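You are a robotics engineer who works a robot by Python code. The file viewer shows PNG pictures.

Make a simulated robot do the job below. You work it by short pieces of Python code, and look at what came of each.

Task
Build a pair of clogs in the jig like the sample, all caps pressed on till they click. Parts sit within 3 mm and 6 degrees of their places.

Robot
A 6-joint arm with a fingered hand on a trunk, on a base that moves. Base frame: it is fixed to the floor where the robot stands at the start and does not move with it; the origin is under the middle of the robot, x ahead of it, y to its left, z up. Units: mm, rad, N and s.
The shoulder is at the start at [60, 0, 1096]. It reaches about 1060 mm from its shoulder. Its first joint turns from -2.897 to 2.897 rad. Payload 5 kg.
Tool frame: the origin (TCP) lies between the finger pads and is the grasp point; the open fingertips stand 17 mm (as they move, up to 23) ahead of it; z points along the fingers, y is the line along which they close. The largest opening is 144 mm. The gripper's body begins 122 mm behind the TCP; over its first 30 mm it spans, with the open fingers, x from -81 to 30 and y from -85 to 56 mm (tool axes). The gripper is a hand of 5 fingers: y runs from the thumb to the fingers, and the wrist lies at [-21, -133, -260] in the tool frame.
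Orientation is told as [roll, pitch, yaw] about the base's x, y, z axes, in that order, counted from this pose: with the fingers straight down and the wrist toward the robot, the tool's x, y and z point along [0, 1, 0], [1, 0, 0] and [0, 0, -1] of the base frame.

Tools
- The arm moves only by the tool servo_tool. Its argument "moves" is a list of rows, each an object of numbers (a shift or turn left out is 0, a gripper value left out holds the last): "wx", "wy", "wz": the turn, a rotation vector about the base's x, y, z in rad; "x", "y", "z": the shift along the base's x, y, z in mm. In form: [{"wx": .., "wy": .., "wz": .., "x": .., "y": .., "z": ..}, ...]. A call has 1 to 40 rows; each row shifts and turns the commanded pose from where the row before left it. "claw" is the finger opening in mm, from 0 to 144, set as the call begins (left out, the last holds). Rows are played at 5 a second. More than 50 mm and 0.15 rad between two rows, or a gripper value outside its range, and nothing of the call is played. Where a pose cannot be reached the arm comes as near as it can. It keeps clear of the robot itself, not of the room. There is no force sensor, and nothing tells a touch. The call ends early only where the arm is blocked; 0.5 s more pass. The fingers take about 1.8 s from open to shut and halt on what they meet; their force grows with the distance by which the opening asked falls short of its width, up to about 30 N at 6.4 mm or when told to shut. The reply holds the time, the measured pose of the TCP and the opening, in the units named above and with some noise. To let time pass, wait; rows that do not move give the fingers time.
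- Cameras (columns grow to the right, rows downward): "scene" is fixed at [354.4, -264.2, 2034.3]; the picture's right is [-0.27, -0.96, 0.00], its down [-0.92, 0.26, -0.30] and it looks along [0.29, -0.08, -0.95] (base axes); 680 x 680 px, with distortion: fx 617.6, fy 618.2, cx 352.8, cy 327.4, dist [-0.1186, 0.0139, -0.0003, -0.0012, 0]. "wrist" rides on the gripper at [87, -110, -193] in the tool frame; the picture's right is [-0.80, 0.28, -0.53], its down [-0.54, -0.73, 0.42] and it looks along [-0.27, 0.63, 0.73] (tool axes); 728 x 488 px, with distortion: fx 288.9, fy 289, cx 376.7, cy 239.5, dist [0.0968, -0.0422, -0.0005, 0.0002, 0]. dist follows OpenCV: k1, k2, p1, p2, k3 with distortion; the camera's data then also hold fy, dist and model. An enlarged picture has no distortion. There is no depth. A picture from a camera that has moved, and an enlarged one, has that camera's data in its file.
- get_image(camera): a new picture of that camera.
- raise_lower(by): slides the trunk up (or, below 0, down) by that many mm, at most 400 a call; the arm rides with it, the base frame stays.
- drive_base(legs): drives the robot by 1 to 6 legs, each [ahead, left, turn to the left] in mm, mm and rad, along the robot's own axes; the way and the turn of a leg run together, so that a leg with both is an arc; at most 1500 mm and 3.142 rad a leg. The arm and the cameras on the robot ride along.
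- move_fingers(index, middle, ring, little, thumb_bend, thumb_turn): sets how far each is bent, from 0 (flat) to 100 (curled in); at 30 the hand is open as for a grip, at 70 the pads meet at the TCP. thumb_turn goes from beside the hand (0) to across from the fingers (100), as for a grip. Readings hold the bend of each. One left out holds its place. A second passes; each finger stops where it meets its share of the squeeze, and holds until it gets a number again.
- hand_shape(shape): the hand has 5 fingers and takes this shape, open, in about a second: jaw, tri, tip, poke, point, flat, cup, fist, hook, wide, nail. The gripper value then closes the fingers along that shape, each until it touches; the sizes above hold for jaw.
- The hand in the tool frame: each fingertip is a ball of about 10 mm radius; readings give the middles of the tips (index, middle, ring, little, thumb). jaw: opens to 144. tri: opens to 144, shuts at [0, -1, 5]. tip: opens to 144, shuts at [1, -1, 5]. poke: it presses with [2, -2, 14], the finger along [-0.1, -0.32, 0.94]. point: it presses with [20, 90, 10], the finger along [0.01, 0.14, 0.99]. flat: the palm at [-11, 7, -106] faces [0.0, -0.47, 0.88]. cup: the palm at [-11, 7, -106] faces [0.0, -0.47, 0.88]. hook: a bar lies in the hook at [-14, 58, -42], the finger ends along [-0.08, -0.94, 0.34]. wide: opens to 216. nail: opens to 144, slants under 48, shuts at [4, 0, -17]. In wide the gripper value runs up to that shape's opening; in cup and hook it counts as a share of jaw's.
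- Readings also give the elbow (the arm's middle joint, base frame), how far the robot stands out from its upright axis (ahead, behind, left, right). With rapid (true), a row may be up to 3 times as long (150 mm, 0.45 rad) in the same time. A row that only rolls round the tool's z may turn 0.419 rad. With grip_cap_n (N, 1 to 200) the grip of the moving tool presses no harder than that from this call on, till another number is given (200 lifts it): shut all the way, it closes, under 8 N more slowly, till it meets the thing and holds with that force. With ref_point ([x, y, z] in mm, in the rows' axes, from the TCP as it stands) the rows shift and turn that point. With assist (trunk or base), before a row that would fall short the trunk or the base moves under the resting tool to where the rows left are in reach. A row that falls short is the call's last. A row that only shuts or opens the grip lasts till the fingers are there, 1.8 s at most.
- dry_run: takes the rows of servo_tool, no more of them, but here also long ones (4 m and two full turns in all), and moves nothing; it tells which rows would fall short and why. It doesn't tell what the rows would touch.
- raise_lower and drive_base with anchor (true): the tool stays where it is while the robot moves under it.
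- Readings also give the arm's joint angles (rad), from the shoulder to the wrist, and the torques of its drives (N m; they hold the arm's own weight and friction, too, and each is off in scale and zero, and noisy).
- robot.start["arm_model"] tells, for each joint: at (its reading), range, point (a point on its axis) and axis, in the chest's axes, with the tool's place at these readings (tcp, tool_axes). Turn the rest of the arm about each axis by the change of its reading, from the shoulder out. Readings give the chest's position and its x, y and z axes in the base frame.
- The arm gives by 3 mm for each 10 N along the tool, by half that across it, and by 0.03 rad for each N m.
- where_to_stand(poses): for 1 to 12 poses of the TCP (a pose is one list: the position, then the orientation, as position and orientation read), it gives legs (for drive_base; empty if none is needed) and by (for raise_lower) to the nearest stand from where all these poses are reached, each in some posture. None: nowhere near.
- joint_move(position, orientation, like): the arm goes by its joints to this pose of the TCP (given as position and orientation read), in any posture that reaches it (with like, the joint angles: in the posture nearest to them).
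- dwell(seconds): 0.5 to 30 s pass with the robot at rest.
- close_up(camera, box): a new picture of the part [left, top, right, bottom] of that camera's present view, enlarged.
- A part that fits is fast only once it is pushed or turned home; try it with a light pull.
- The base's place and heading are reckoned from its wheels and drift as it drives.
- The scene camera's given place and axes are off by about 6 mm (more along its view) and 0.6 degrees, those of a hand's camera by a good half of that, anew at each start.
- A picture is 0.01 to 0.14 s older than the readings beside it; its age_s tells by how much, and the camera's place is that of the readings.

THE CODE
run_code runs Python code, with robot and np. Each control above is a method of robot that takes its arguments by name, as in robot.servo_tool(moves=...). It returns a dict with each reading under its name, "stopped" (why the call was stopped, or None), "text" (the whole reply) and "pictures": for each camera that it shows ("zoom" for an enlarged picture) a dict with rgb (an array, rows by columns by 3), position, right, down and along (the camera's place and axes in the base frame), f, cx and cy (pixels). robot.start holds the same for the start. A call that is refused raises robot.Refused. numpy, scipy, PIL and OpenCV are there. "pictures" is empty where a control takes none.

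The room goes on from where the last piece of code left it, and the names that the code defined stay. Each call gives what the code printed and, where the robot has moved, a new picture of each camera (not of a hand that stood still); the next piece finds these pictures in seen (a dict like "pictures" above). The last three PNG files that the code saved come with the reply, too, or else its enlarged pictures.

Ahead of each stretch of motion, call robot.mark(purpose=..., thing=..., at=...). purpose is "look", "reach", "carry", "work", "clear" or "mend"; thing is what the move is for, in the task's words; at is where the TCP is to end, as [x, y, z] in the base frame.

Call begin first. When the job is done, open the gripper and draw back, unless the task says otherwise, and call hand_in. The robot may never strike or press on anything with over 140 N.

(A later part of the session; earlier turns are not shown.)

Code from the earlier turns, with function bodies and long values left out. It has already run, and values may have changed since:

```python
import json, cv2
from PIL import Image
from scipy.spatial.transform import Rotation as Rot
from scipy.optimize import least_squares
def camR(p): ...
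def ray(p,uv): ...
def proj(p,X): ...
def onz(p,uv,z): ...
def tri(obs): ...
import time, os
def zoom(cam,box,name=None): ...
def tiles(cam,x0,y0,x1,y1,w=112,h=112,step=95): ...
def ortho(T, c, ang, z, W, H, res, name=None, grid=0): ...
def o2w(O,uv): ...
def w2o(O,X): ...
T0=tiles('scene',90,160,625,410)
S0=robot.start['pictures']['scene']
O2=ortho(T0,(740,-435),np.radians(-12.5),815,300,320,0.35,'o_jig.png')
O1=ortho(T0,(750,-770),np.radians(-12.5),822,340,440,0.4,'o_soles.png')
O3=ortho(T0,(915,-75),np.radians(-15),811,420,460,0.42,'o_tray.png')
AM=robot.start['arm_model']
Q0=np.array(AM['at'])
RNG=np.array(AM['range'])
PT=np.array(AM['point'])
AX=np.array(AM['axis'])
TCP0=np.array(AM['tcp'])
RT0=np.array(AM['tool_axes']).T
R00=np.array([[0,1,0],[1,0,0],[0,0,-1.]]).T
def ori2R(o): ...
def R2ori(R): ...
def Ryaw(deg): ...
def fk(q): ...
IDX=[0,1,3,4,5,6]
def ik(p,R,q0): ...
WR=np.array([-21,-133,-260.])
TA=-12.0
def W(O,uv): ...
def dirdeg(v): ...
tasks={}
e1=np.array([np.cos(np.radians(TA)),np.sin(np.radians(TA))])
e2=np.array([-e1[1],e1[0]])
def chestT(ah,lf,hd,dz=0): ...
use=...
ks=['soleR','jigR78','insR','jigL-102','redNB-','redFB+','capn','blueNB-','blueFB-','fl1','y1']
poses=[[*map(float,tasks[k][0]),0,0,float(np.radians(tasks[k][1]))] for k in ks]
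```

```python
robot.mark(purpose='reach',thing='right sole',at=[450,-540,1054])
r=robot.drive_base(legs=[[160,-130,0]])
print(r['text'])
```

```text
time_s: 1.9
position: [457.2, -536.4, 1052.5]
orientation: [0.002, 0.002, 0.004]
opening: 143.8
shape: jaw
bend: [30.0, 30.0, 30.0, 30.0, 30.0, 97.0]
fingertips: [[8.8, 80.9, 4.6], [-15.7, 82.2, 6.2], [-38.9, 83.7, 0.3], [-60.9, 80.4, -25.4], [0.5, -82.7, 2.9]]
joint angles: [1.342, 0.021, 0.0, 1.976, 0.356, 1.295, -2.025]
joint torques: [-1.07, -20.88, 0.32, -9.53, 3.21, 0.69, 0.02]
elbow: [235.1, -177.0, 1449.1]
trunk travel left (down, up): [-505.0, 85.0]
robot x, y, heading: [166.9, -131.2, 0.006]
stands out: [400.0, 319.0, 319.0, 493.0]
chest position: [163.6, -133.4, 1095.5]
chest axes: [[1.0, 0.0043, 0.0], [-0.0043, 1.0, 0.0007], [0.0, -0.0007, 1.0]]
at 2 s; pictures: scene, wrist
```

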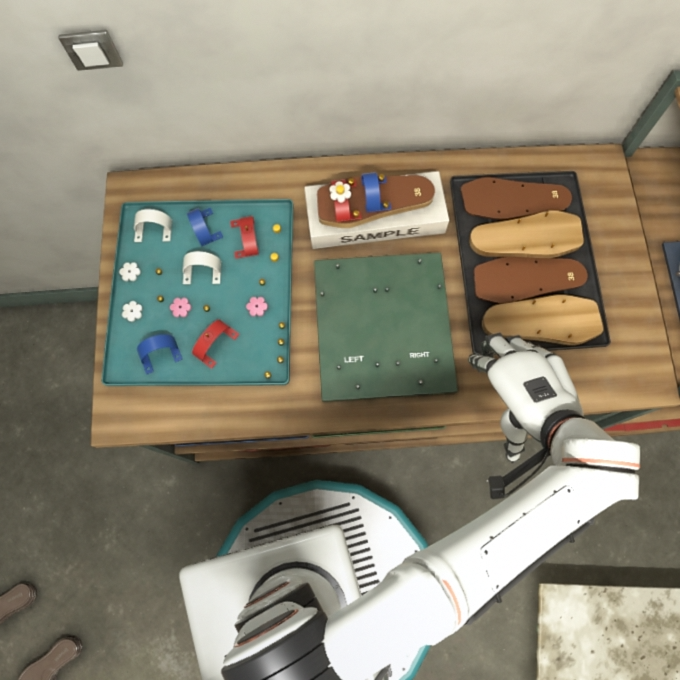

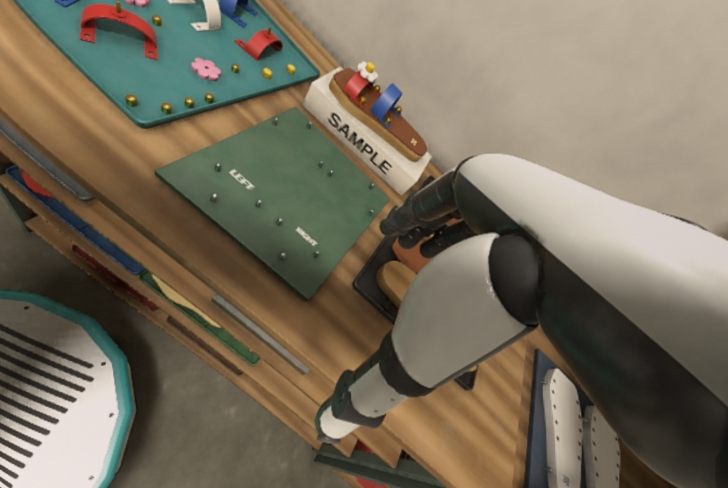

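```python
robot.mark(purpose='reach',thing='right sole',at=[447,-712,950])
r=robot.drive_base(legs=[[-10,-176,0]])
r=robot.raise_lower(by=-110)
print(r['text'])
```

```text
time_s: 5.6
position: [448.4, -715.6, 944.8]
orientation: [0.002, 0.002, 0.006]
opening: 143.8
shape: jaw
bend: [30.0, 30.0, 30.0, 30.0, 30.0, 97.0]
fingertips: [[8.8, 80.9, 4.6], [-15.7, 82.2, 6.2], [-38.9, 83.7, 0.3], [-60.9, 80.4, -25.4], [0.5, -82.7, 2.9]]
joint angles: [1.34, 0.021, 0.0, 1.976, 0.356, 1.295, -2.023]
joint torques: [-1.14, -20.43, 0.24, -9.45, 3.32, 0.79, 0.0]
elbow: [224.5, -358.2, 1341.2]
trunk travel left (down, up): [-395.0, 195.0]
robot x, y, heading: [151.7, -312.0, 0.005]
stands out: [400.0, 319.0, 319.0, 493.0]
chest position: [152.9, -315.1, 986.4]
chest axes: [[1.0, 0.0068, 0.0], [-0.0068, 1.0, 0.0007], [0.0, -0.0007, 1.0]]
at 6 s; pictures: scene, wrist
```

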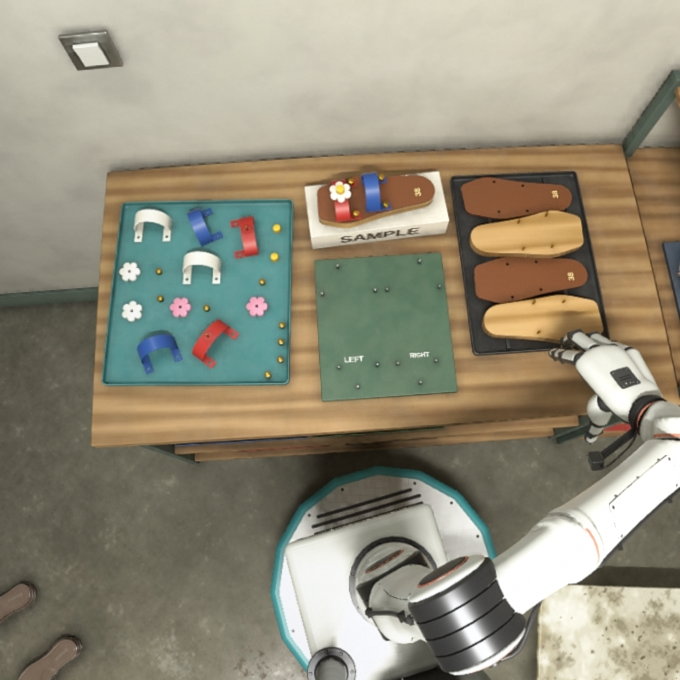

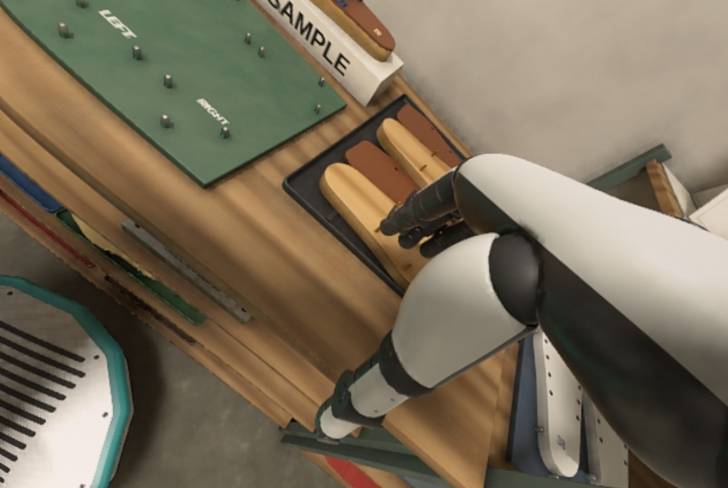

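```python
P=[robot.get_image(camera='wrist')['pictures']['wrist'] for i in range(6)]
for p in P: print(p['position'],np.round(p['right'],4).tolist(),np.round(p['along'],4).tolist(),p['age_s'])
a=zoom('wrist',[280,90,480,240],'a.png'); print(a['position'],a['f'])
b=zoom('wrist',[40,0,260,150],'b.png'); print(b['position'],b['f'])
c=zoom('wrist',[220,10,400,130],'c.png'); print(c['position'],c['f'])
```

```text
[ 339.3 -630.2 1138.5] [0.2903, -0.7946, 0.5333] [0.6268, -0.2632, -0.7334] 0.045
[ 339.3 -630.2 1138.5] [0.2903, -0.7946, 0.5333] [0.6268, -0.2632, -0.7334] 0.045
[ 339.3 -630.2 1138.5] [0.2903, -0.7946, 0.5333] [0.6268, -0.2632, -0.7334] 0.045
[ 339.3 -630.2 1138.5] [0.2903, -0.7946, 0.5333] [0.6268, -0.2632, -0.7334] 0.045
[ 339.3 -630.2 1138.5] [0.2903, -0.7946, 0.5333] [0.6268, -0.2632, -0.7334] 0.045
[ 339.3 -630.2 1138.5] [0.2903, -0.7946, 0.5333] [0.6268, -0.2632, -0.7334] 0.045
[ 339.3 -630.2 1138.5] 956.0
[ 339.3 -630.2 1138.5] 950.8
[ 339.3 -630.2 1138.5] 1203.4
at 6 s; pictures: a.png, b.png, c.png
```

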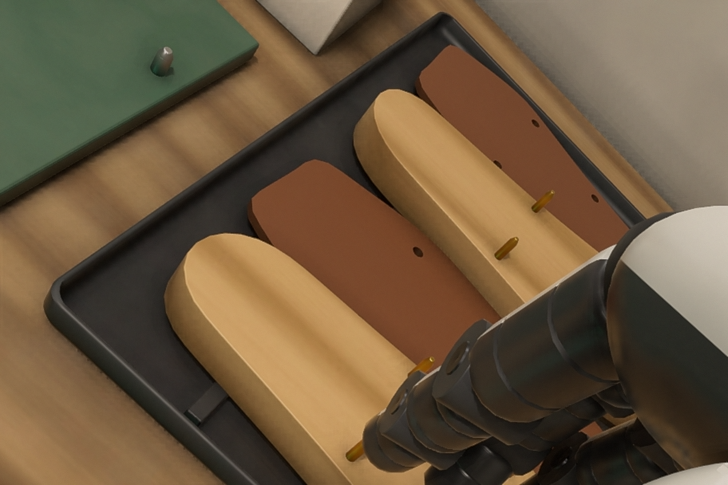

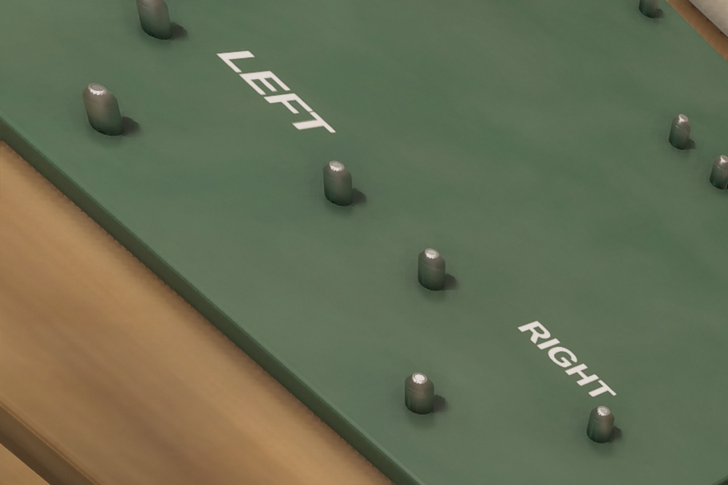

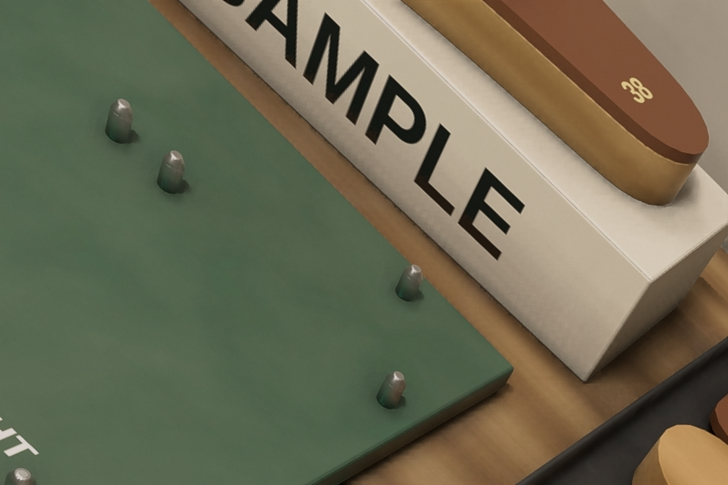

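```python
def mosaic(cam,box=None,F=None):
    base=robot.get_image(camera=cam)['pictures'][cam]
    if cam=='wrist':
        box=box or (0,0,600,488); w,h,sx,sy=120,80,100,66; F=F or 1700.
    else:
        box=box or (90,160,625,410); w,h,sx,sy=112,112,95,95; F=F or 3650.
    x0,y0,x1,y1=box
    xs=np.linspace(x0,x1-w,int(np.ceil(max(0,x1-w-x0)/sx))+1); ys=np.linspace(y0,y1-h,int(np.ceil(max(0,y1-h-y0)/sy))+1)
    T=[zoom(cam,[x,y,x+w,y+h]) for y in ys for x in xs]
    ext=np.array([[(-p['cx'])/p['f'],(-p['cy'])/p['f'],(p['rgb'].shape[1]-1-p['cx'])/p['f'],(p['rgb'].shape[0]-1-p['cy'])/p['f']] for p in T])*F
    cx,cy=-np.floor(ext[:,0].min()),-np.floor(ext[:,1].min())
    Wd,Hd=int(ext[:,2].max()+cx)+1,int(ext[:,3].max()+cy)+1
    out=np.zeros((Hd,Wd,3),np.uint8);best=np.zeros((Hd,Wd),np.float32)
    for p,e in zip(T,ext):
        u0,v0,u1,v1=int(np.ceil(e[0]+cx)),int(np.ceil(e[1]+cy)),int(e[2]+cx),int(e[3]+cy)
        u,v=np.meshgrid(np.arange(u0,u1),np.arange(v0,v1))
        mu=((u-cx)/F*p['f']+p['cx']).astype(np.float32);mv=((v-cy)/F*p['f']+p['cy']).astype(np.float32)
        hh,ww=p['rgb'].shape[:2]
        m=np.minimum(np.minimum(mu,ww-1-mu),np.minimum(mv,hh-1-mv))
        im=cv2.remap(p['rgb'],mu,mv,cv2.INTER_LINEAR)
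        k=m>best[v0:v1,u0:u1]; out[v0:v1,u0:u1][k]=im[k]; best[v0:v1,u0:u1][k]=m[k]
    return dict(cam=cam,rgb=out,f=F,cx=cx,cy=cy,position=np.array(base['position']),right=base['right'],down=base['down'],along=base['along'],
                C0=np.array(base['position'],float),R0=camR(base).T)
V={}
LAST=r
def snap(name,box=None):
    v=mosaic('wrist',box); v['p']=np.array(LAST['position']);v['R']=ori2R(LAST['orientation']);v['tips']=np.array(LAST['fingertips']);v['name']=name
    V[name]=v;return v
t=time.time()
v=snap('a0'); print(time.time()-t,v['rgb'].shape)
# scene mosaic from the unobstructed first tiles
def mosaic_from(T,F):
    global zoom
    ext=np.array([[(-p['cx'])/p['f'],(-p['cy'])/p['f'],(p['rgb'].shape[1]-1-p['cx'])/p['f'],(p['rgb'].shape[0]-1-p['cy'])/p['f']] for p in T])*F
    cx,cy=-np.floor(ext[:,0].min()),-np.floor(ext[:,1].min())
    Wd,Hd=int(ext[:,2].max()+cx)+1,int(ext[:,3].max()+cy)+1
    out=np.zeros((Hd,Wd,3),np.uint8);best=np.zeros((Hd,Wd),np.float32)
    for p,e in zip(T,ext):
        u0,v0,u1,v1=int(np.ceil(e[0]+cx)),int(np.ceil(e[1]+cy)),int(e[2]+cx),int(e[3]+cy)
        u,v=np.meshgrid(np.arange(u0,u1),np.arange(v0,v1))
        mu=((u-cx)/F*p['f']+p['cx']).astype(np.float32);mv=((v-cy)/F*p['f']+p['cy']).astype(np.float32)
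        hh,ww=p['rgb'].shape[:2]
        m=np.minimum(np.minimum(mu,ww-1-mu),np.minimum(mv,hh-1-mv))
        im=cv2.remap(p['rgb'],mu,mv,cv2.INTER_LINEAR)
        k=m>best[v0:v1,u0:u1]; out[v0:v1,u0:u1][k]=im[k]; best[v0:v1,u0:u1][k]=m[k]
    b=T[0]
    return dict(cam='scene',rgb=out,f=F,cx=cx,cy=cy,position=np.array(b['position']),right=b['right'],down=b['down'],along=b['along'],C0=np.array(b['position'],float),R0=camR(b).T)
V['S0']=mosaic_from(T0,3650.);V['S0']['name']='S0'
PTS={}
for n,uv in dict(Ltoe=(180,127),Lbo=(79,301),Lbi=(400,296),Lho=(157,764),Lhi=(382,761),Lheel=(261,886),Rtoe=(687,120),Rbo=(794,293),Rbi=(473,295),Rho=(727,757),Rhi=(502,760),Rheel=(625,881)).items():
    u=proj(V['S0'],W(O2,uv))[0]; PTS[n]=onz(V['S0'],u,829)
for n,uv in dict(pR_rl=(427,733),pR_rr=(429,896),pR_fl=(592,734),pR_fr=(594,927),pL_rl=(416,251),pL_rr=(418,414),pL_fl=(581,214),pL_fr=(582,409)).items():
    u=proj(V['S0'],W(O1,uv))[0]; PTS[n]=onz(V['S0'],u,850)
for n,uv in dict(hL_fr=(307,515),hL_fl=(308,704),hL_rr=(467,509),hL_rl=(468,669),hR_fr=(303,8),hR_fl=(304,198),hR_rr=(463,39),hR_rl=(464,200)).items():
    u=proj(V['S0'],W(O1,uv))[0]; PTS[n]=onz(V['S0'],u,820)
def crop(v,uv,half,scale):
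    M=np.array([[scale,0,half*scale-uv[0]*scale],[0,scale,half*scale-uv[1]*scale]],float)
    n=int(2*half*scale)
    return cv2.warpAffine(v['rgb'],M,(n,n),flags=cv2.INTER_CUBIC)
SHEET={}
def sheet(items,name,half=50,scale=2,cols=5,mark=True):
    # items: (view name, point name or (label,uv))
    n=int(2*half*scale);rows=(len(items)+cols-1)//cols
    out=np.zeros((rows*n,cols*n,3),np.uint8);L=[]
    for i,(vn,pn) in enumerate(items):
        v=V[vn]
        if isinstance(pn,str): uv=proj(v,PTS[pn])[0]
        else: pn,uv=pn
        c=crop(v,uv,half,scale)
        if mark:
            h=n//2
            for a,b in [((h-14,h),(h-6,h)),((h+6,h),(h+14,h)),((h,h-14),(h,h-6)),((h,h+6),(h,h+14))]: cv2.line(c,a,b,(255,0,255),1)
        cv2.putText(c,vn+' '+pn,(3,12),0,0.42,(255,255,0),1);cv2.rectangle(c,(0,0),(n-1,n-1),(0,0,0),1)
        r_,c_=divmod(i,cols);out[r_*n:(r_+1)*n,c_*n:(c_+1)*n]=c
        L.append((vn,pn,np.array(uv)))
    SHEET[name]=(L,n,cols,scale)
    Image.fromarray(out).save(name+'.png')
OBS={}
def click(name,pts):
    L,n,cols,scale=SHEET[name]
    for x,y in pts:
        c_,r_=int(x//n),int(y//n);vn,pn,uv=L[r_*cols+c_]
        OBS[(vn,pn)]=uv+(np.array([x-c_*n,y-r_*n])-n/2)/scale
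sheet([('S0',k) for k in PTS],'sh1',half=20,scale=4,cols=6)
def vis(v,X,m=30):
    u=proj(v,X)[0];h,w=v['rgb'].shape[:2]
    return m<u[0]<w-m and m<u[1]<h-m and (np.array(X)-v['position'])@v['along']>50 and v['rgb'][int(u[1]),int(u[0])].sum()>0
sheet([('a0',k) for k in PTS if vis(v,PTS[k])],'sh2',half=80,scale=1,cols=6)
```

```text
56.010287284851074 (2971, 3600, 3)
at 6 s; pictures: sh1.png, sh2.png
```

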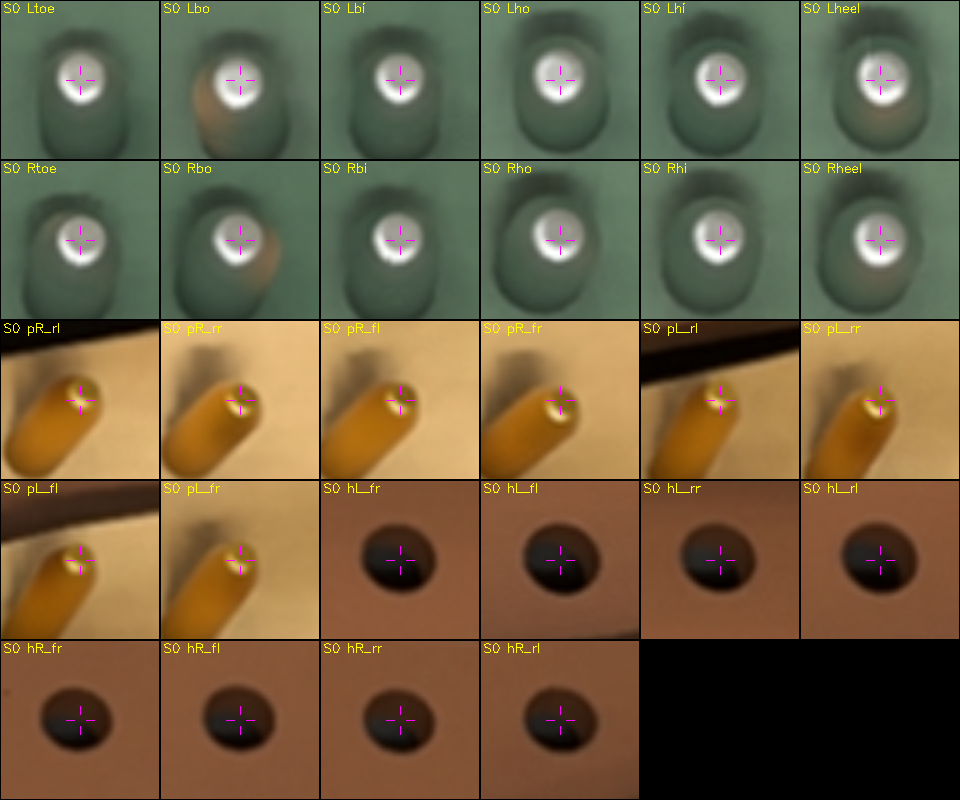

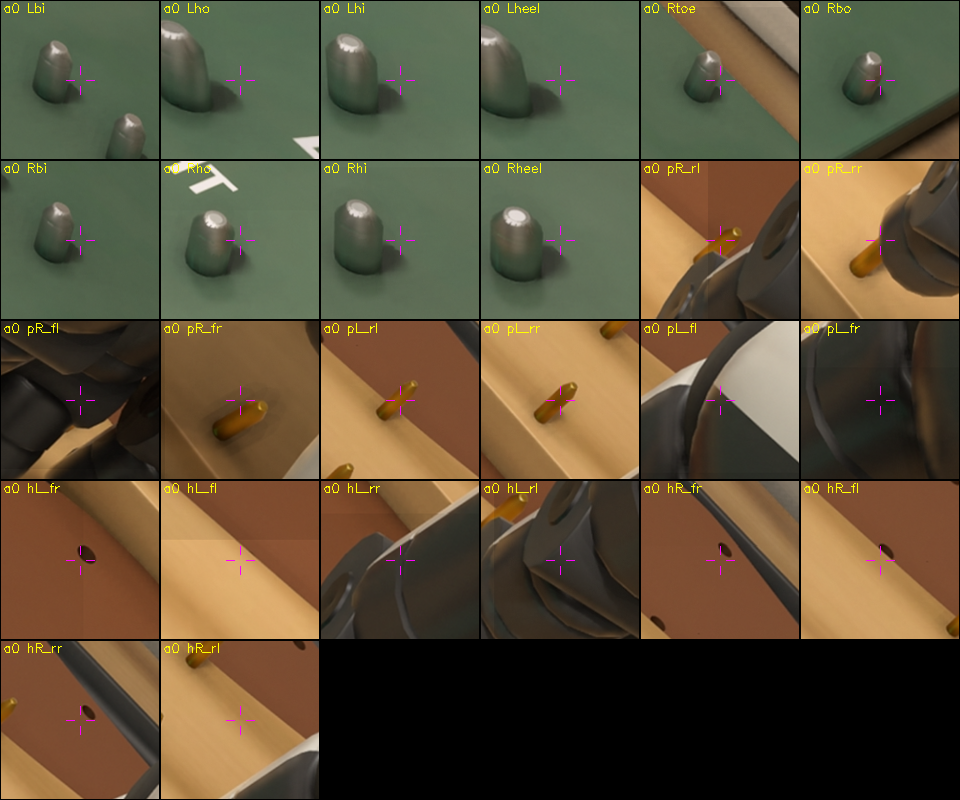

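```python
click('sh1',[(81,77),(238,82),(400,77),(560,76),(720,78),(883,78),(81,239),(238,238),(398,237),(559,235),(718,236),(880,238),(81,395),(241,401),(400,398),(561,404),(721,396),(880,400),(80,558),(240,557),(399,558),(562,559),(718,557),(880,558),(77,719),(240,719),(399,720),(561,719)])
click('sh2',[(56,45),(171,27),(347,42),(488,33),(711,55),(873,57),(59,207),(215,218),(358,207),(515,215),(737,230),(262,405),(414,383),(573,385),(86,554),(724,550),(885,552),(88,712)])
for k in PTS:
    if ('a0',k) in OBS: print(k,*tri([(V[n],OBS[(n,k)]) for n in ('S0','a0')]))
CMD={'p':np.array(LAST['position'],float),'R':ori2R(LAST['orientation'])}
LOG=[]
def rows_for(way,vmax=45.,wmax=0.14,ease=True,p0=None,R0=None):
    # way: list of (p,R); a smooth polyline through the points
    ps=[CMD['p'] if p0 is None else p0]+[np.array(w[0],float) for w in way]
    Rs=[CMD['R'] if R0 is None else R0]
    for w in way: Rs.append(Rs[-1] if w[1] is None else w[1])
    rv=[Rot.from_matrix(Rs[i+1]@Rs[i].T).as_rotvec() for i in range(len(way))]
    L=np.array([max(np.linalg.norm(ps[i+1]-ps[i])/(way[i][2] if len(way[i])>2 else vmax),np.linalg.norm(rv[i])/wmax,1e-6) for i in range(len(way))])
    rows=[];pp,RR=ps[0],Rs[0]
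    for i in range(len(way)):
        n=int(np.ceil(L[i]-1e-6)) or 1
        for j in range(1,n+1):
            p=ps[i]+(ps[i+1]-ps[i])*j/n;R=Rot.from_rotvec(rv[i]*j/n).as_matrix()@Rs[i]
            d=p-pp;w=Rot.from_matrix(R@RR.T).as_rotvec()
            rows.append(dict(x=float(d[0]),y=float(d[1]),z=float(d[2]),wx=float(w[0]),wy=float(w[1]),wz=float(w[2])));pp,RR=p,R
    return rows,pp,RR
def report(r):
    dp=np.array(r['position'])-CMD['p'];dw=Rot.from_matrix(ori2R(r['orientation'])@CMD['R'].T).as_rotvec()
    LOG.append((r['time_s'],CMD['p'].copy(),CMD['R'].copy(),dp,dw,r['joint angles'],r['joint torques']))
    print('t',r['time_s'],'cmd',CMD['p'].round(1),'meas-cmd',dp.round(1),(dw*1000).round(0),'open',r['opening'],'stop',r['stopped'],'tq',r['joint torques'])
def go(way,claw=None,hold=0,**kw):
    global LAST
    opt={k:kw.pop(k) for k in ('vmax','wmax') if k in kw}
    if way: rows,pp,RR=rows_for(way,**opt)
    else: rows,pp,RR=[],CMD['p'],CMD['R']
    rows+= [dict(x=0.)]*hold
    if not rows: rows=[dict(x=0.)]
    assert len(rows)<=40,len(rows)
    if claw is not None: kw['claw']=float(claw)
    r=robot.servo_tool(moves=rows,**kw);LAST=r
    CMD['p'],CMD['R']=pp,RR
    report(r)
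    if r['stopped']: print(r['text'])
    return r
def dry(way,**kw):
    rows,_,_=rows_for(way,**kw);return robot.dry_run(moves=rows)['text']
g=(PTS['pR_rl']+PTS['pR_rr'])/2; print(g)
print(dry([([g[0]-5,g[1],925],Ryaw(-11.6))]))
robot.mark(purpose='reach',thing='right sole',at=[float(g[0]),float(g[1]),840.])
r=go([([g[0]-5,g[1],925],Ryaw(-11.6))],claw=104)
print(r['fingertips'],r['joint angles'])
v=snap('a1',(60,0,560,440))
```

```text
Lbi [ 787.39 -432.15  837.86] [2.6, 2.6]
Lho [ 646.99 -315.89  838.62] [3.7, 3.7]
Lhi [ 631.85 -391.58  837.27] [3.4, 3.4]
Lheel [ 598.38 -342.16  838.18] [3.5, 3.5]
Rtoe [ 826.16 -542.35  836.96] [1.6, 1.6]
Rbo [ 760.79 -565.77  836.32] [1.1, 1.1]
Rbi [ 782.67 -456.73  837.58] [2.4, 2.4]
Rho [ 609.53 -508.59  835.05] [2.1, 2.1]
Rhi [ 624.07 -432.06  836.74] [2.9, 2.9]
Rheel [ 574.15 -464.62  835.86] [3.0, 3.0]
pR_rl [ 669.64 -742.77  856.73] [1.5, 1.5]
pR_fr [ 581.25 -791.63  854.44] [2.6, 2.6]
pL_rl [ 852.08 -777.25  859.59] [1.0, 1.0]
pL_rr [ 790.26 -764.59  858.55] [1.0, 1.0]
hL_fr [ 773.67 -726.99  823.57] [0.6, 0.6]
hR_fr [ 970.73 -767.82  825.32] [0.1, 0.1]
hR_fl [ 896.92 -752.57  824.61] [0.3, 0.3]
hR_rr [ 944.49 -828.08  825.81] [0.8, 0.8]
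[ 639.7  -737.09  850.  ]
every row is in reach
fingertips at the last pose, as now bent (base frame): [[716.0, -744.0, 920.0], [712.0, -769.0, 919.0], [708.0, -792.0, 925.0], [701.0, -813.0, 951.0], [554.0, -720.0, 921.0]]
t 7.7 cmd [ 634.7 -737.1  925. ] meas-cmd [-1.9  0.3 -1. ] [ 2. -0.  3.] open 104.8 stop None tq [-2.38, -28.38, 0.53, -10.14, 2.43, -0.26, 0.1]
[[8.0, 62.3, 6.3], [-15.8, 62.9, 5.9], [-39.6, 63.3, -0.3], [-59.7, 63.6, -18.9], [-0.9, -63.4, 5.2]] [0.981, 0.225, 0.0, 1.782, 0.429, 0.883, -1.41]
at 8 s; pictures: scene, wrist, 135_zoom.png, 136_zoom.png, 137_zoom.png
```

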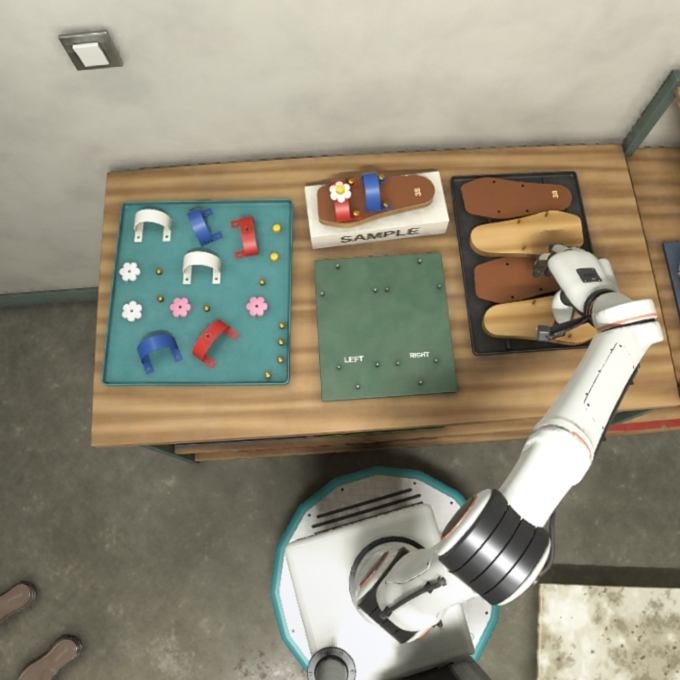

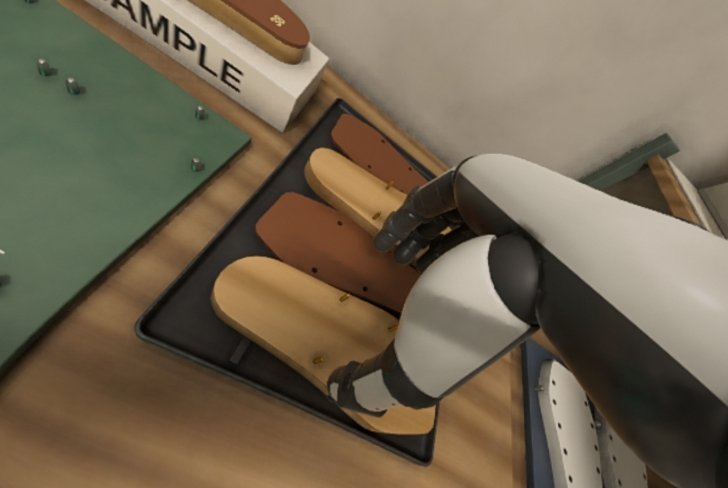

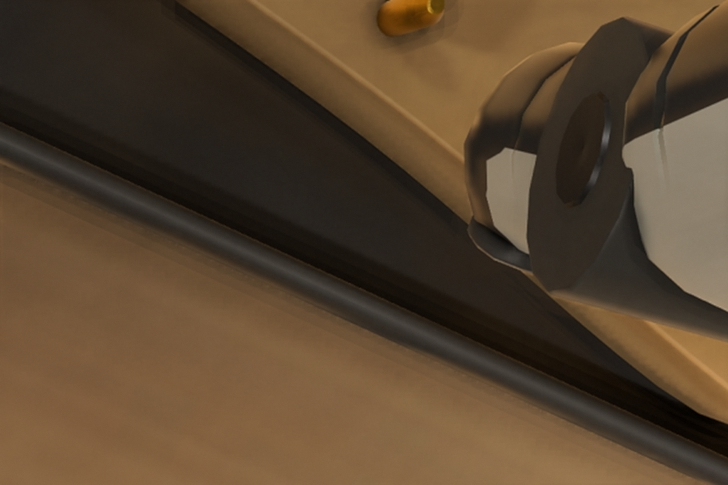

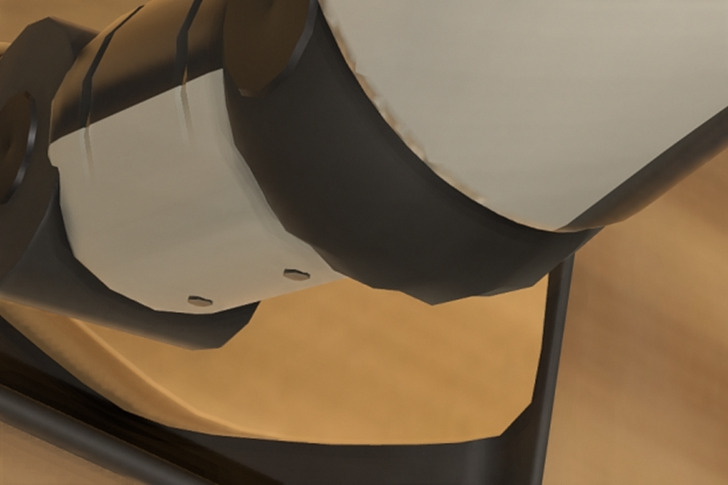

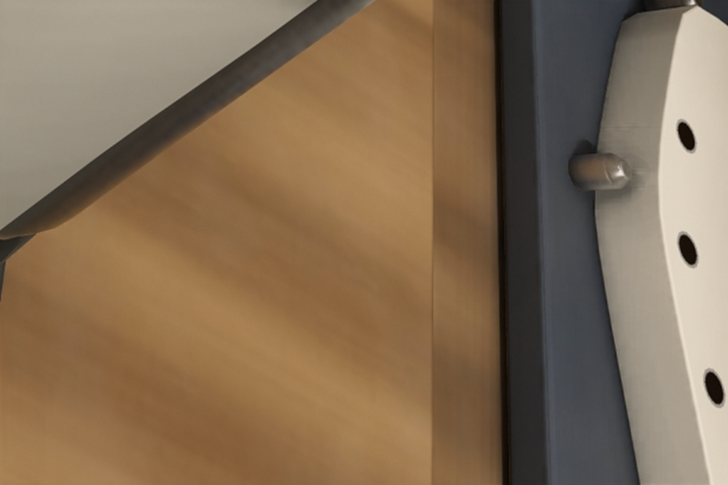

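```python
for k in PTS:
    if ('a0',k) in OBS: PTS[k]=tri([(V[n],OBS[(n,k)]) for n in ('S0','a0')])[0]
    else: PTS[k]=onz(V['S0'],OBS[('S0',k)],{'p':857,'h':824}.get(k[0],837))
sheet([('a1',k) for k in PTS if vis(v,PTS[k])],'sh2',half=80,scale=1,cols=6)
def show(v,name,uv=None,half=None,X=None,scale=None,draw=None):
    if X is not None: uv=proj(v,X)[0]
    scale=scale or 450/half
    c=crop(v,uv,half,scale)
    for pts,col in (draw or []):
        q=(proj(v,pts)-uv+half)*scale
        for a in q: cv2.circle(c,(int(round(a[0]*8)),int(round(a[1]*8))),8,col,-1,cv2.LINE_AA,3)
    if name: Image.fromarray(c).save(name+'.png')
    SHEET[name]=([(v.get('name'),'x',np.array(uv))],int(2*half*scale),1,scale)
    return c
def px(name,xy):
    L,n,cols,scale=SHEET[name];x,y=xy;c_,r_=int(x//n),int(y//n)
    return L[r_*cols+c_][2]+(np.array([x-c_*n,y-r_*n])-n/2)/scale
show(v,'a1',X=[660,-700,840],half=700);
```

```text
at 8 s; pictures: sh2.png, a1.png
```

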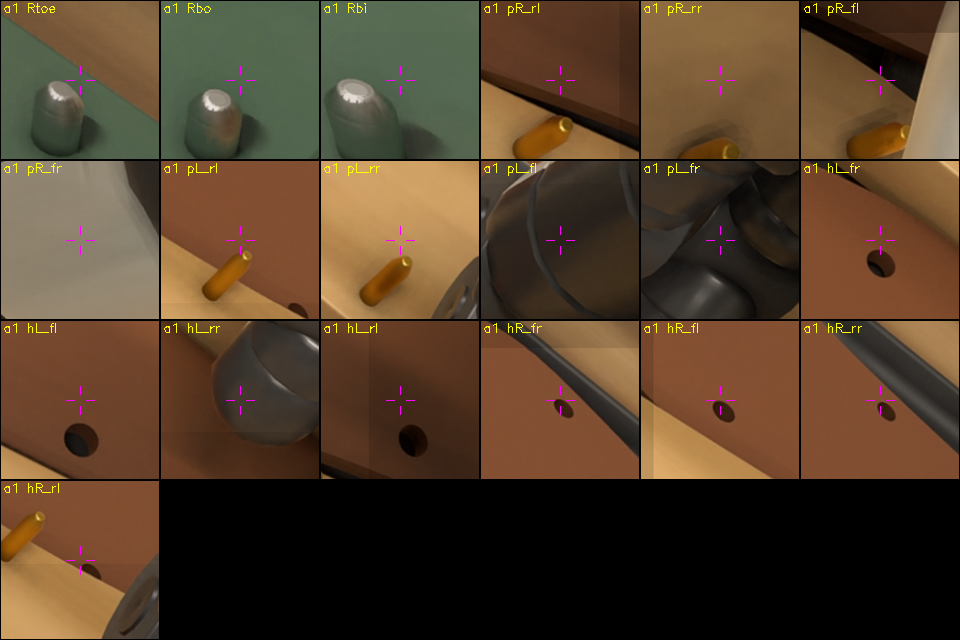

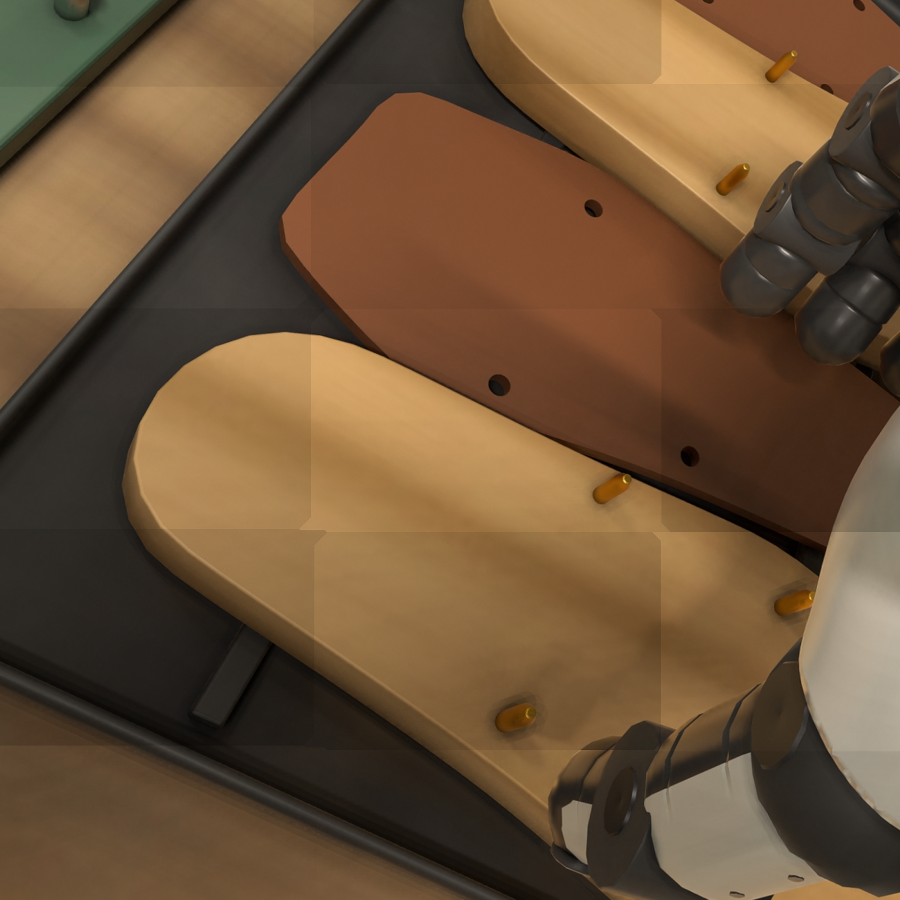

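```python
click('sh2',[(60,89),(217,100),(351,89),(565,125),(731,152),(247,256),(407,261),(881,264),(81,440),(413,441),(563,408),(723,411),(886,411)])
# nominal mount from the readings
def mount_nom():
    vs=[v for v in V.values() if v['cam']=='wrist']
    t=np.mean([v['R'].T@(v['C0']-v['p']) for v in vs],0)
    Rm=Rot.from_matrix([v['R'].T@v['R0'] for v in vs]).mean().as_matrix()
    return t,Rm
MT,MR=mount_nom();print(MT,[v['R'].T@(v['C0']-v['p']) for v in V.values() if v['cam']=='wrist'])
CAL=dict(D=np.zeros(6),S=np.zeros(6),N={})
TOBS=[]   # (view, point in tool frame, pixel)
def rv(w): return Rot.from_rotvec(w).as_matrix()
def toolpose(v,N=None):
    R=v['R0']@MR.T;p=v['C0']-R@MT
    if N is not None: p=p+N[:3];R=rv(N[3:]/1000)@R
    return p,R
def campose(v,D,S,N):
    if v['cam']=='scene': return v['C0']+S[:3],rv(S[3:]/1000)@v['R0']
    p,R=toolpose(v,N)
    return p+R@(MT+D[:3]),R@rv(D[3:]/1000)@MR
def pr(v,C,R,X):
    c=(np.atleast_2d(X)-C)@R
    return c[:,:2]/c[:,2:]*v['f']+[v['cx'],v['cy']]
def apply(v):
    N=CAL['N'].get(v['name'],np.zeros(6))
    C,R=campose(v,CAL['D'],CAL['S'],N)
    v['position']=C;v['right'],v['down'],v['along']=R.T
    if v['cam']=='wrist': v['tp'],v['tR']=toolpose(v,N)
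PLANES=[[k for k in PTS if k[0] in 'LR'],[k for k in PTS if k[0]=='p'],[k for k in PTS if k[0]=='h']]
def BA(verbose=True,sp=0.7,sr=2.0):
    pn=[k for k in PTS if any(o[1]==k for o in OBS)];vn=sorted({o[0] for o in OBS if V[o[0]]['cam']=='wrist'})
    x0=np.r_[CAL['D'],CAL['S'],np.concatenate([CAL['N'].get(n,np.zeros(6)) for n in vn]),np.concatenate([PTS[k] for k in pn])]
    byv={}
    for (a,b),uv in OBS.items(): byv.setdefault(a,[]).append((pn.index(b),uv,b))
    def f(x,det=False):
        D,S=x[:6],x[6:12];N=dict(zip(vn,x[12:12+6*len(vn)].reshape(-1,6)));X=x[12+6*len(vn):].reshape(-1,3)
        res=[D/[2.5,2.5,2.5,5,5,5],S/[12,12,12,15,15,15]]+[n/[sp,sp,sp,sr,sr,sr] for n in N.values()]
        for a,L in byv.items():
            v=V[a];C,R=campose(v,D,S,N.get(a));e=pr(v,C,R,X[[l[0] for l in L]])-np.array([l[1] for l in L])
            res.append(e.ravel()/(0.5 if v['cam']=='scene' else 1.2))
            if det: print(a,'rms',np.sqrt((e**2).mean()).round(2),'worst',L[np.abs(e).max(1).argmax()][2],np.abs(e).max().round(1),N.get(a))
        for a,Xt,uv in TOBS:
            e=pr(V[a],MT+D[:3],rv(D[3:]/1000)@MR,Xt)[0]-uv;res.append(e/4.)
            if det: print('tip',a,e)
        for g in PLANES:
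            z=np.array([X[pn.index(k),2] for k in g if k in pn])
            if len(z)>1: res.append((z-z.mean())/0.15)
        return np.concatenate(res)
    s=least_squares(f,x0,loss='soft_l1',f_scale=2.0);x=s.x
    CAL['D'],CAL['S']=x[:6],x[6:12];CAL['N'].update(dict(zip(vn,x[12:12+6*len(vn)].reshape(-1,6))))
    for k,X in zip(pn,x[12+6*len(vn):].reshape(-1,3)): PTS[k]=X
    for v in V.values(): apply(v)
    if verbose:
        f(x,True);cov=np.linalg.inv(s.jac.T@s.jac);sd=np.sqrt(np.diag(cov))
        print('D',CAL['D'],'+-',sd[:6]);print('S',CAL['S']);print('planes',[round(np.mean([PTS[k][2] for k in g]),1) for g in PLANES],'pt sd',sd[12+6*len(vn):][:3])
BA()
def ballpts(v,c,r,n=60):
    d=c-v['position'];L=np.linalg.norm(d);d/=L;a=np.cross(d,[0.1,0.2,1]);a/=np.linalg.norm(a);b=np.cross(d,a)
    t=np.linspace(0,2*np.pi,n,endpoint=False)
    return c-d*r*r/L+r*np.sqrt(1-r*r/L/L)*(np.cos(t)[:,None]*a+np.sin(t)[:,None]*b)
def tipsw(v): return v['tp']+v['tips']@v['tR'].T
v=V['a1'];tw=tipsw(v)
show(v,'t1',X=(tw[0]+tw[1])/2,half=200,draw=[(ballpts(v,t,10),(0,255,0)) for t in tw]);
v=V['a0'];tw=tipsw(v)
show(v,'t0',X=(tw[0]+tw[1])/2,half=200,draw=[(ballpts(v,t,10),(0,255,0)) for t in tw]);
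```

```text
[  86.21 -108.87 -193.77] [array([  86.44, -108.97, -193.31]), array([  85.98, -108.77, -194.23])]
S0 rms 0.17 worst Lheel 0.8 None
a0 rms 0.58 worst Lheel 1.9 [-0.02 -0.12  0.44  1.89 -1.14 -0.08]
a1 rms 0.37 worst Rtoe 0.7 [ 0.01  0.13 -0.43 -1.33  1.29 -0.1 ]
D [ 0.08 -0.55 -0.11 -0.59  1.41  1.28] +- [2.38 2.33 2.46 2.02 2.32 3.71]
S [ 5.17 -1.98 -2.58 -3.46 13.56  2.61]
planes [np.float64(848.3), np.float64(869.5), np.float64(836.4)] pt sd [3.58 3.55 3.04]
at 8 s; pictures: t1.png, t0.png
```

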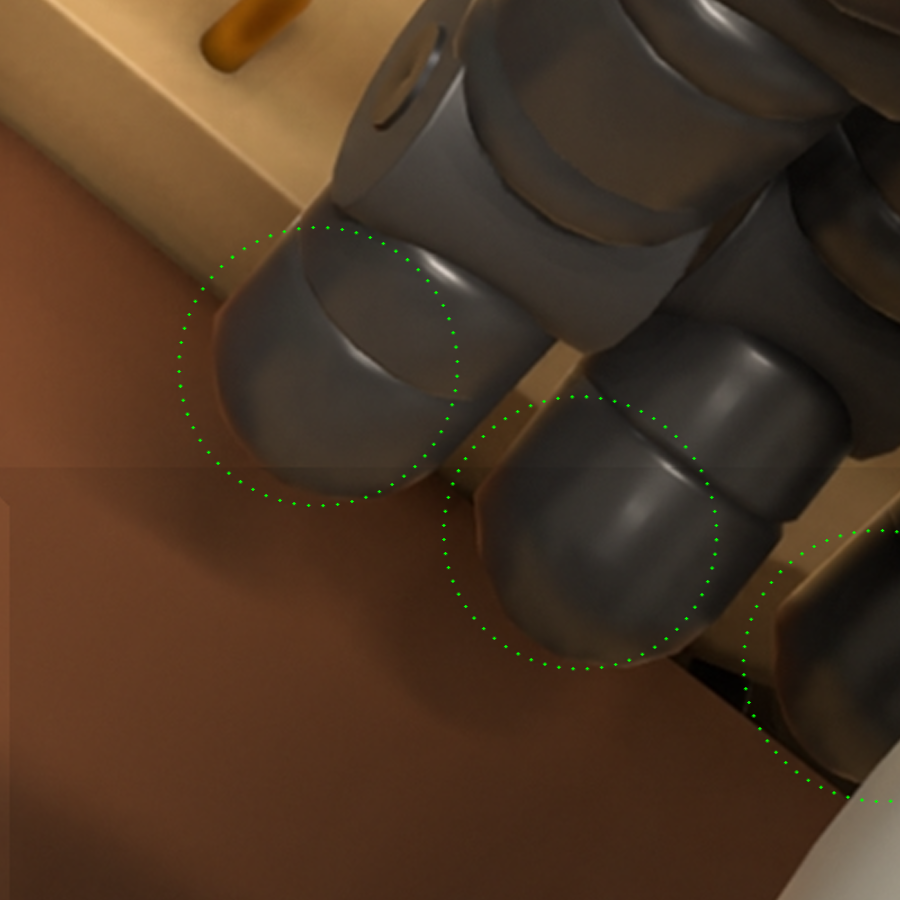

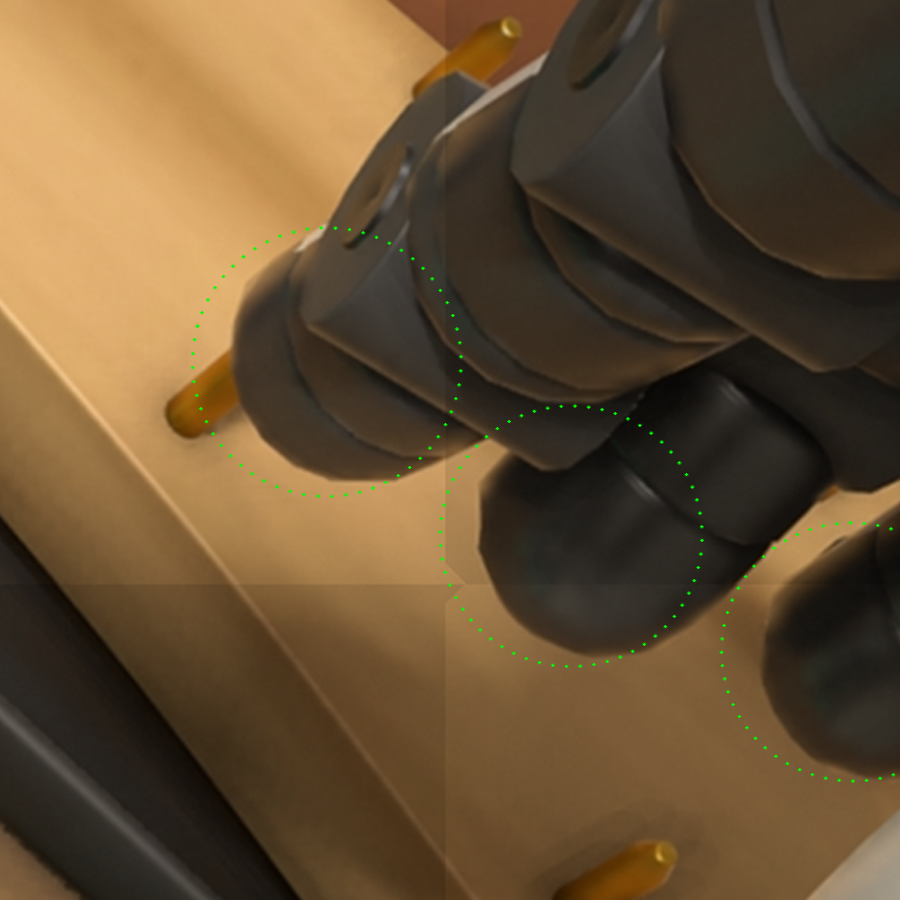

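```python
for nm,vn,L in [('t1','a1',[(343,370),(603,541)]),('t0','a0',[(355,360),(598,537)])]:
    for i,xy in enumerate(L): TOBS.append((vn,V[vn]['tips'][i],px(nm,xy)))
BA()
def zon(v,xy,uv):
    o,d=ray(v,uv);t=((np.array(xy[:2])-o[:2])@d[:2])/(d[:2]@d[:2]);P=o+t*d
    return P[2],np.linalg.norm(P[:2]-xy[:2])
v=V['a1']
for k,xy in [('pR_rl',(602,494)),('pR_rr',(506,720)),('pL_rr',(724,188)),('pL_rl',(773,75))]: print(k,PTS[k],zon(v,PTS[k],px('a1',xy)))
v=V['a0']
show(v,'b0',X=[625,-660,835],half=300);
show(V['a1'],'b1',X=[625,-660,835],half=450);
show(V['S0'],'b2',X=[625,-660,835],half=300);
```

```text
S0 rms 0.17 worst Lheel 0.8 None
a0 rms 0.58 worst Lheel 1.9 [-0.01 -0.18  0.45  1.74 -1.27 -0.14]
a1 rms 0.38 worst Rtoe 0.7 [-0.01  0.19 -0.44 -1.39  1.22 -0.13]
tip a1 [ 0.47 -0.4 ]
tip a1 [ 1.14 -2.43]
tip a0 [-1.4   1.96]
tip a0 [-1.03  0.78]
D [ 1.38 -0.61  1.15 -0.44  1.71  0.61] +- [1.05 1.6  1.68 1.97 2.26 3.57]
S [ 5.09 -0.48 -2.48 -3.19 13.74  3.18]
planes [np.float64(846.7), np.float64(867.9), np.float64(834.8)] pt sd [2.9  1.9  2.14]
pR_rl [ 655.75 -737.84  867.88] (np.float64(853.4351948693625), np.float64(0.10606097899676835))
pR_rr [ 594.27 -725.34  867.86] (np.float64(853.2082633841741), np.float64(0.04738554656043443))
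pL_rr [ 774.92 -759.55  867.85] (np.float64(853.3448197269813), np.float64(0.32691030123631937))
pL_rl [ 836.03 -772.09  867.87] (np.float64(853.9141113885296), np.float64(0.31286654586645285))
at 8 s; pictures: b0.png, b1.png, b2.png
```

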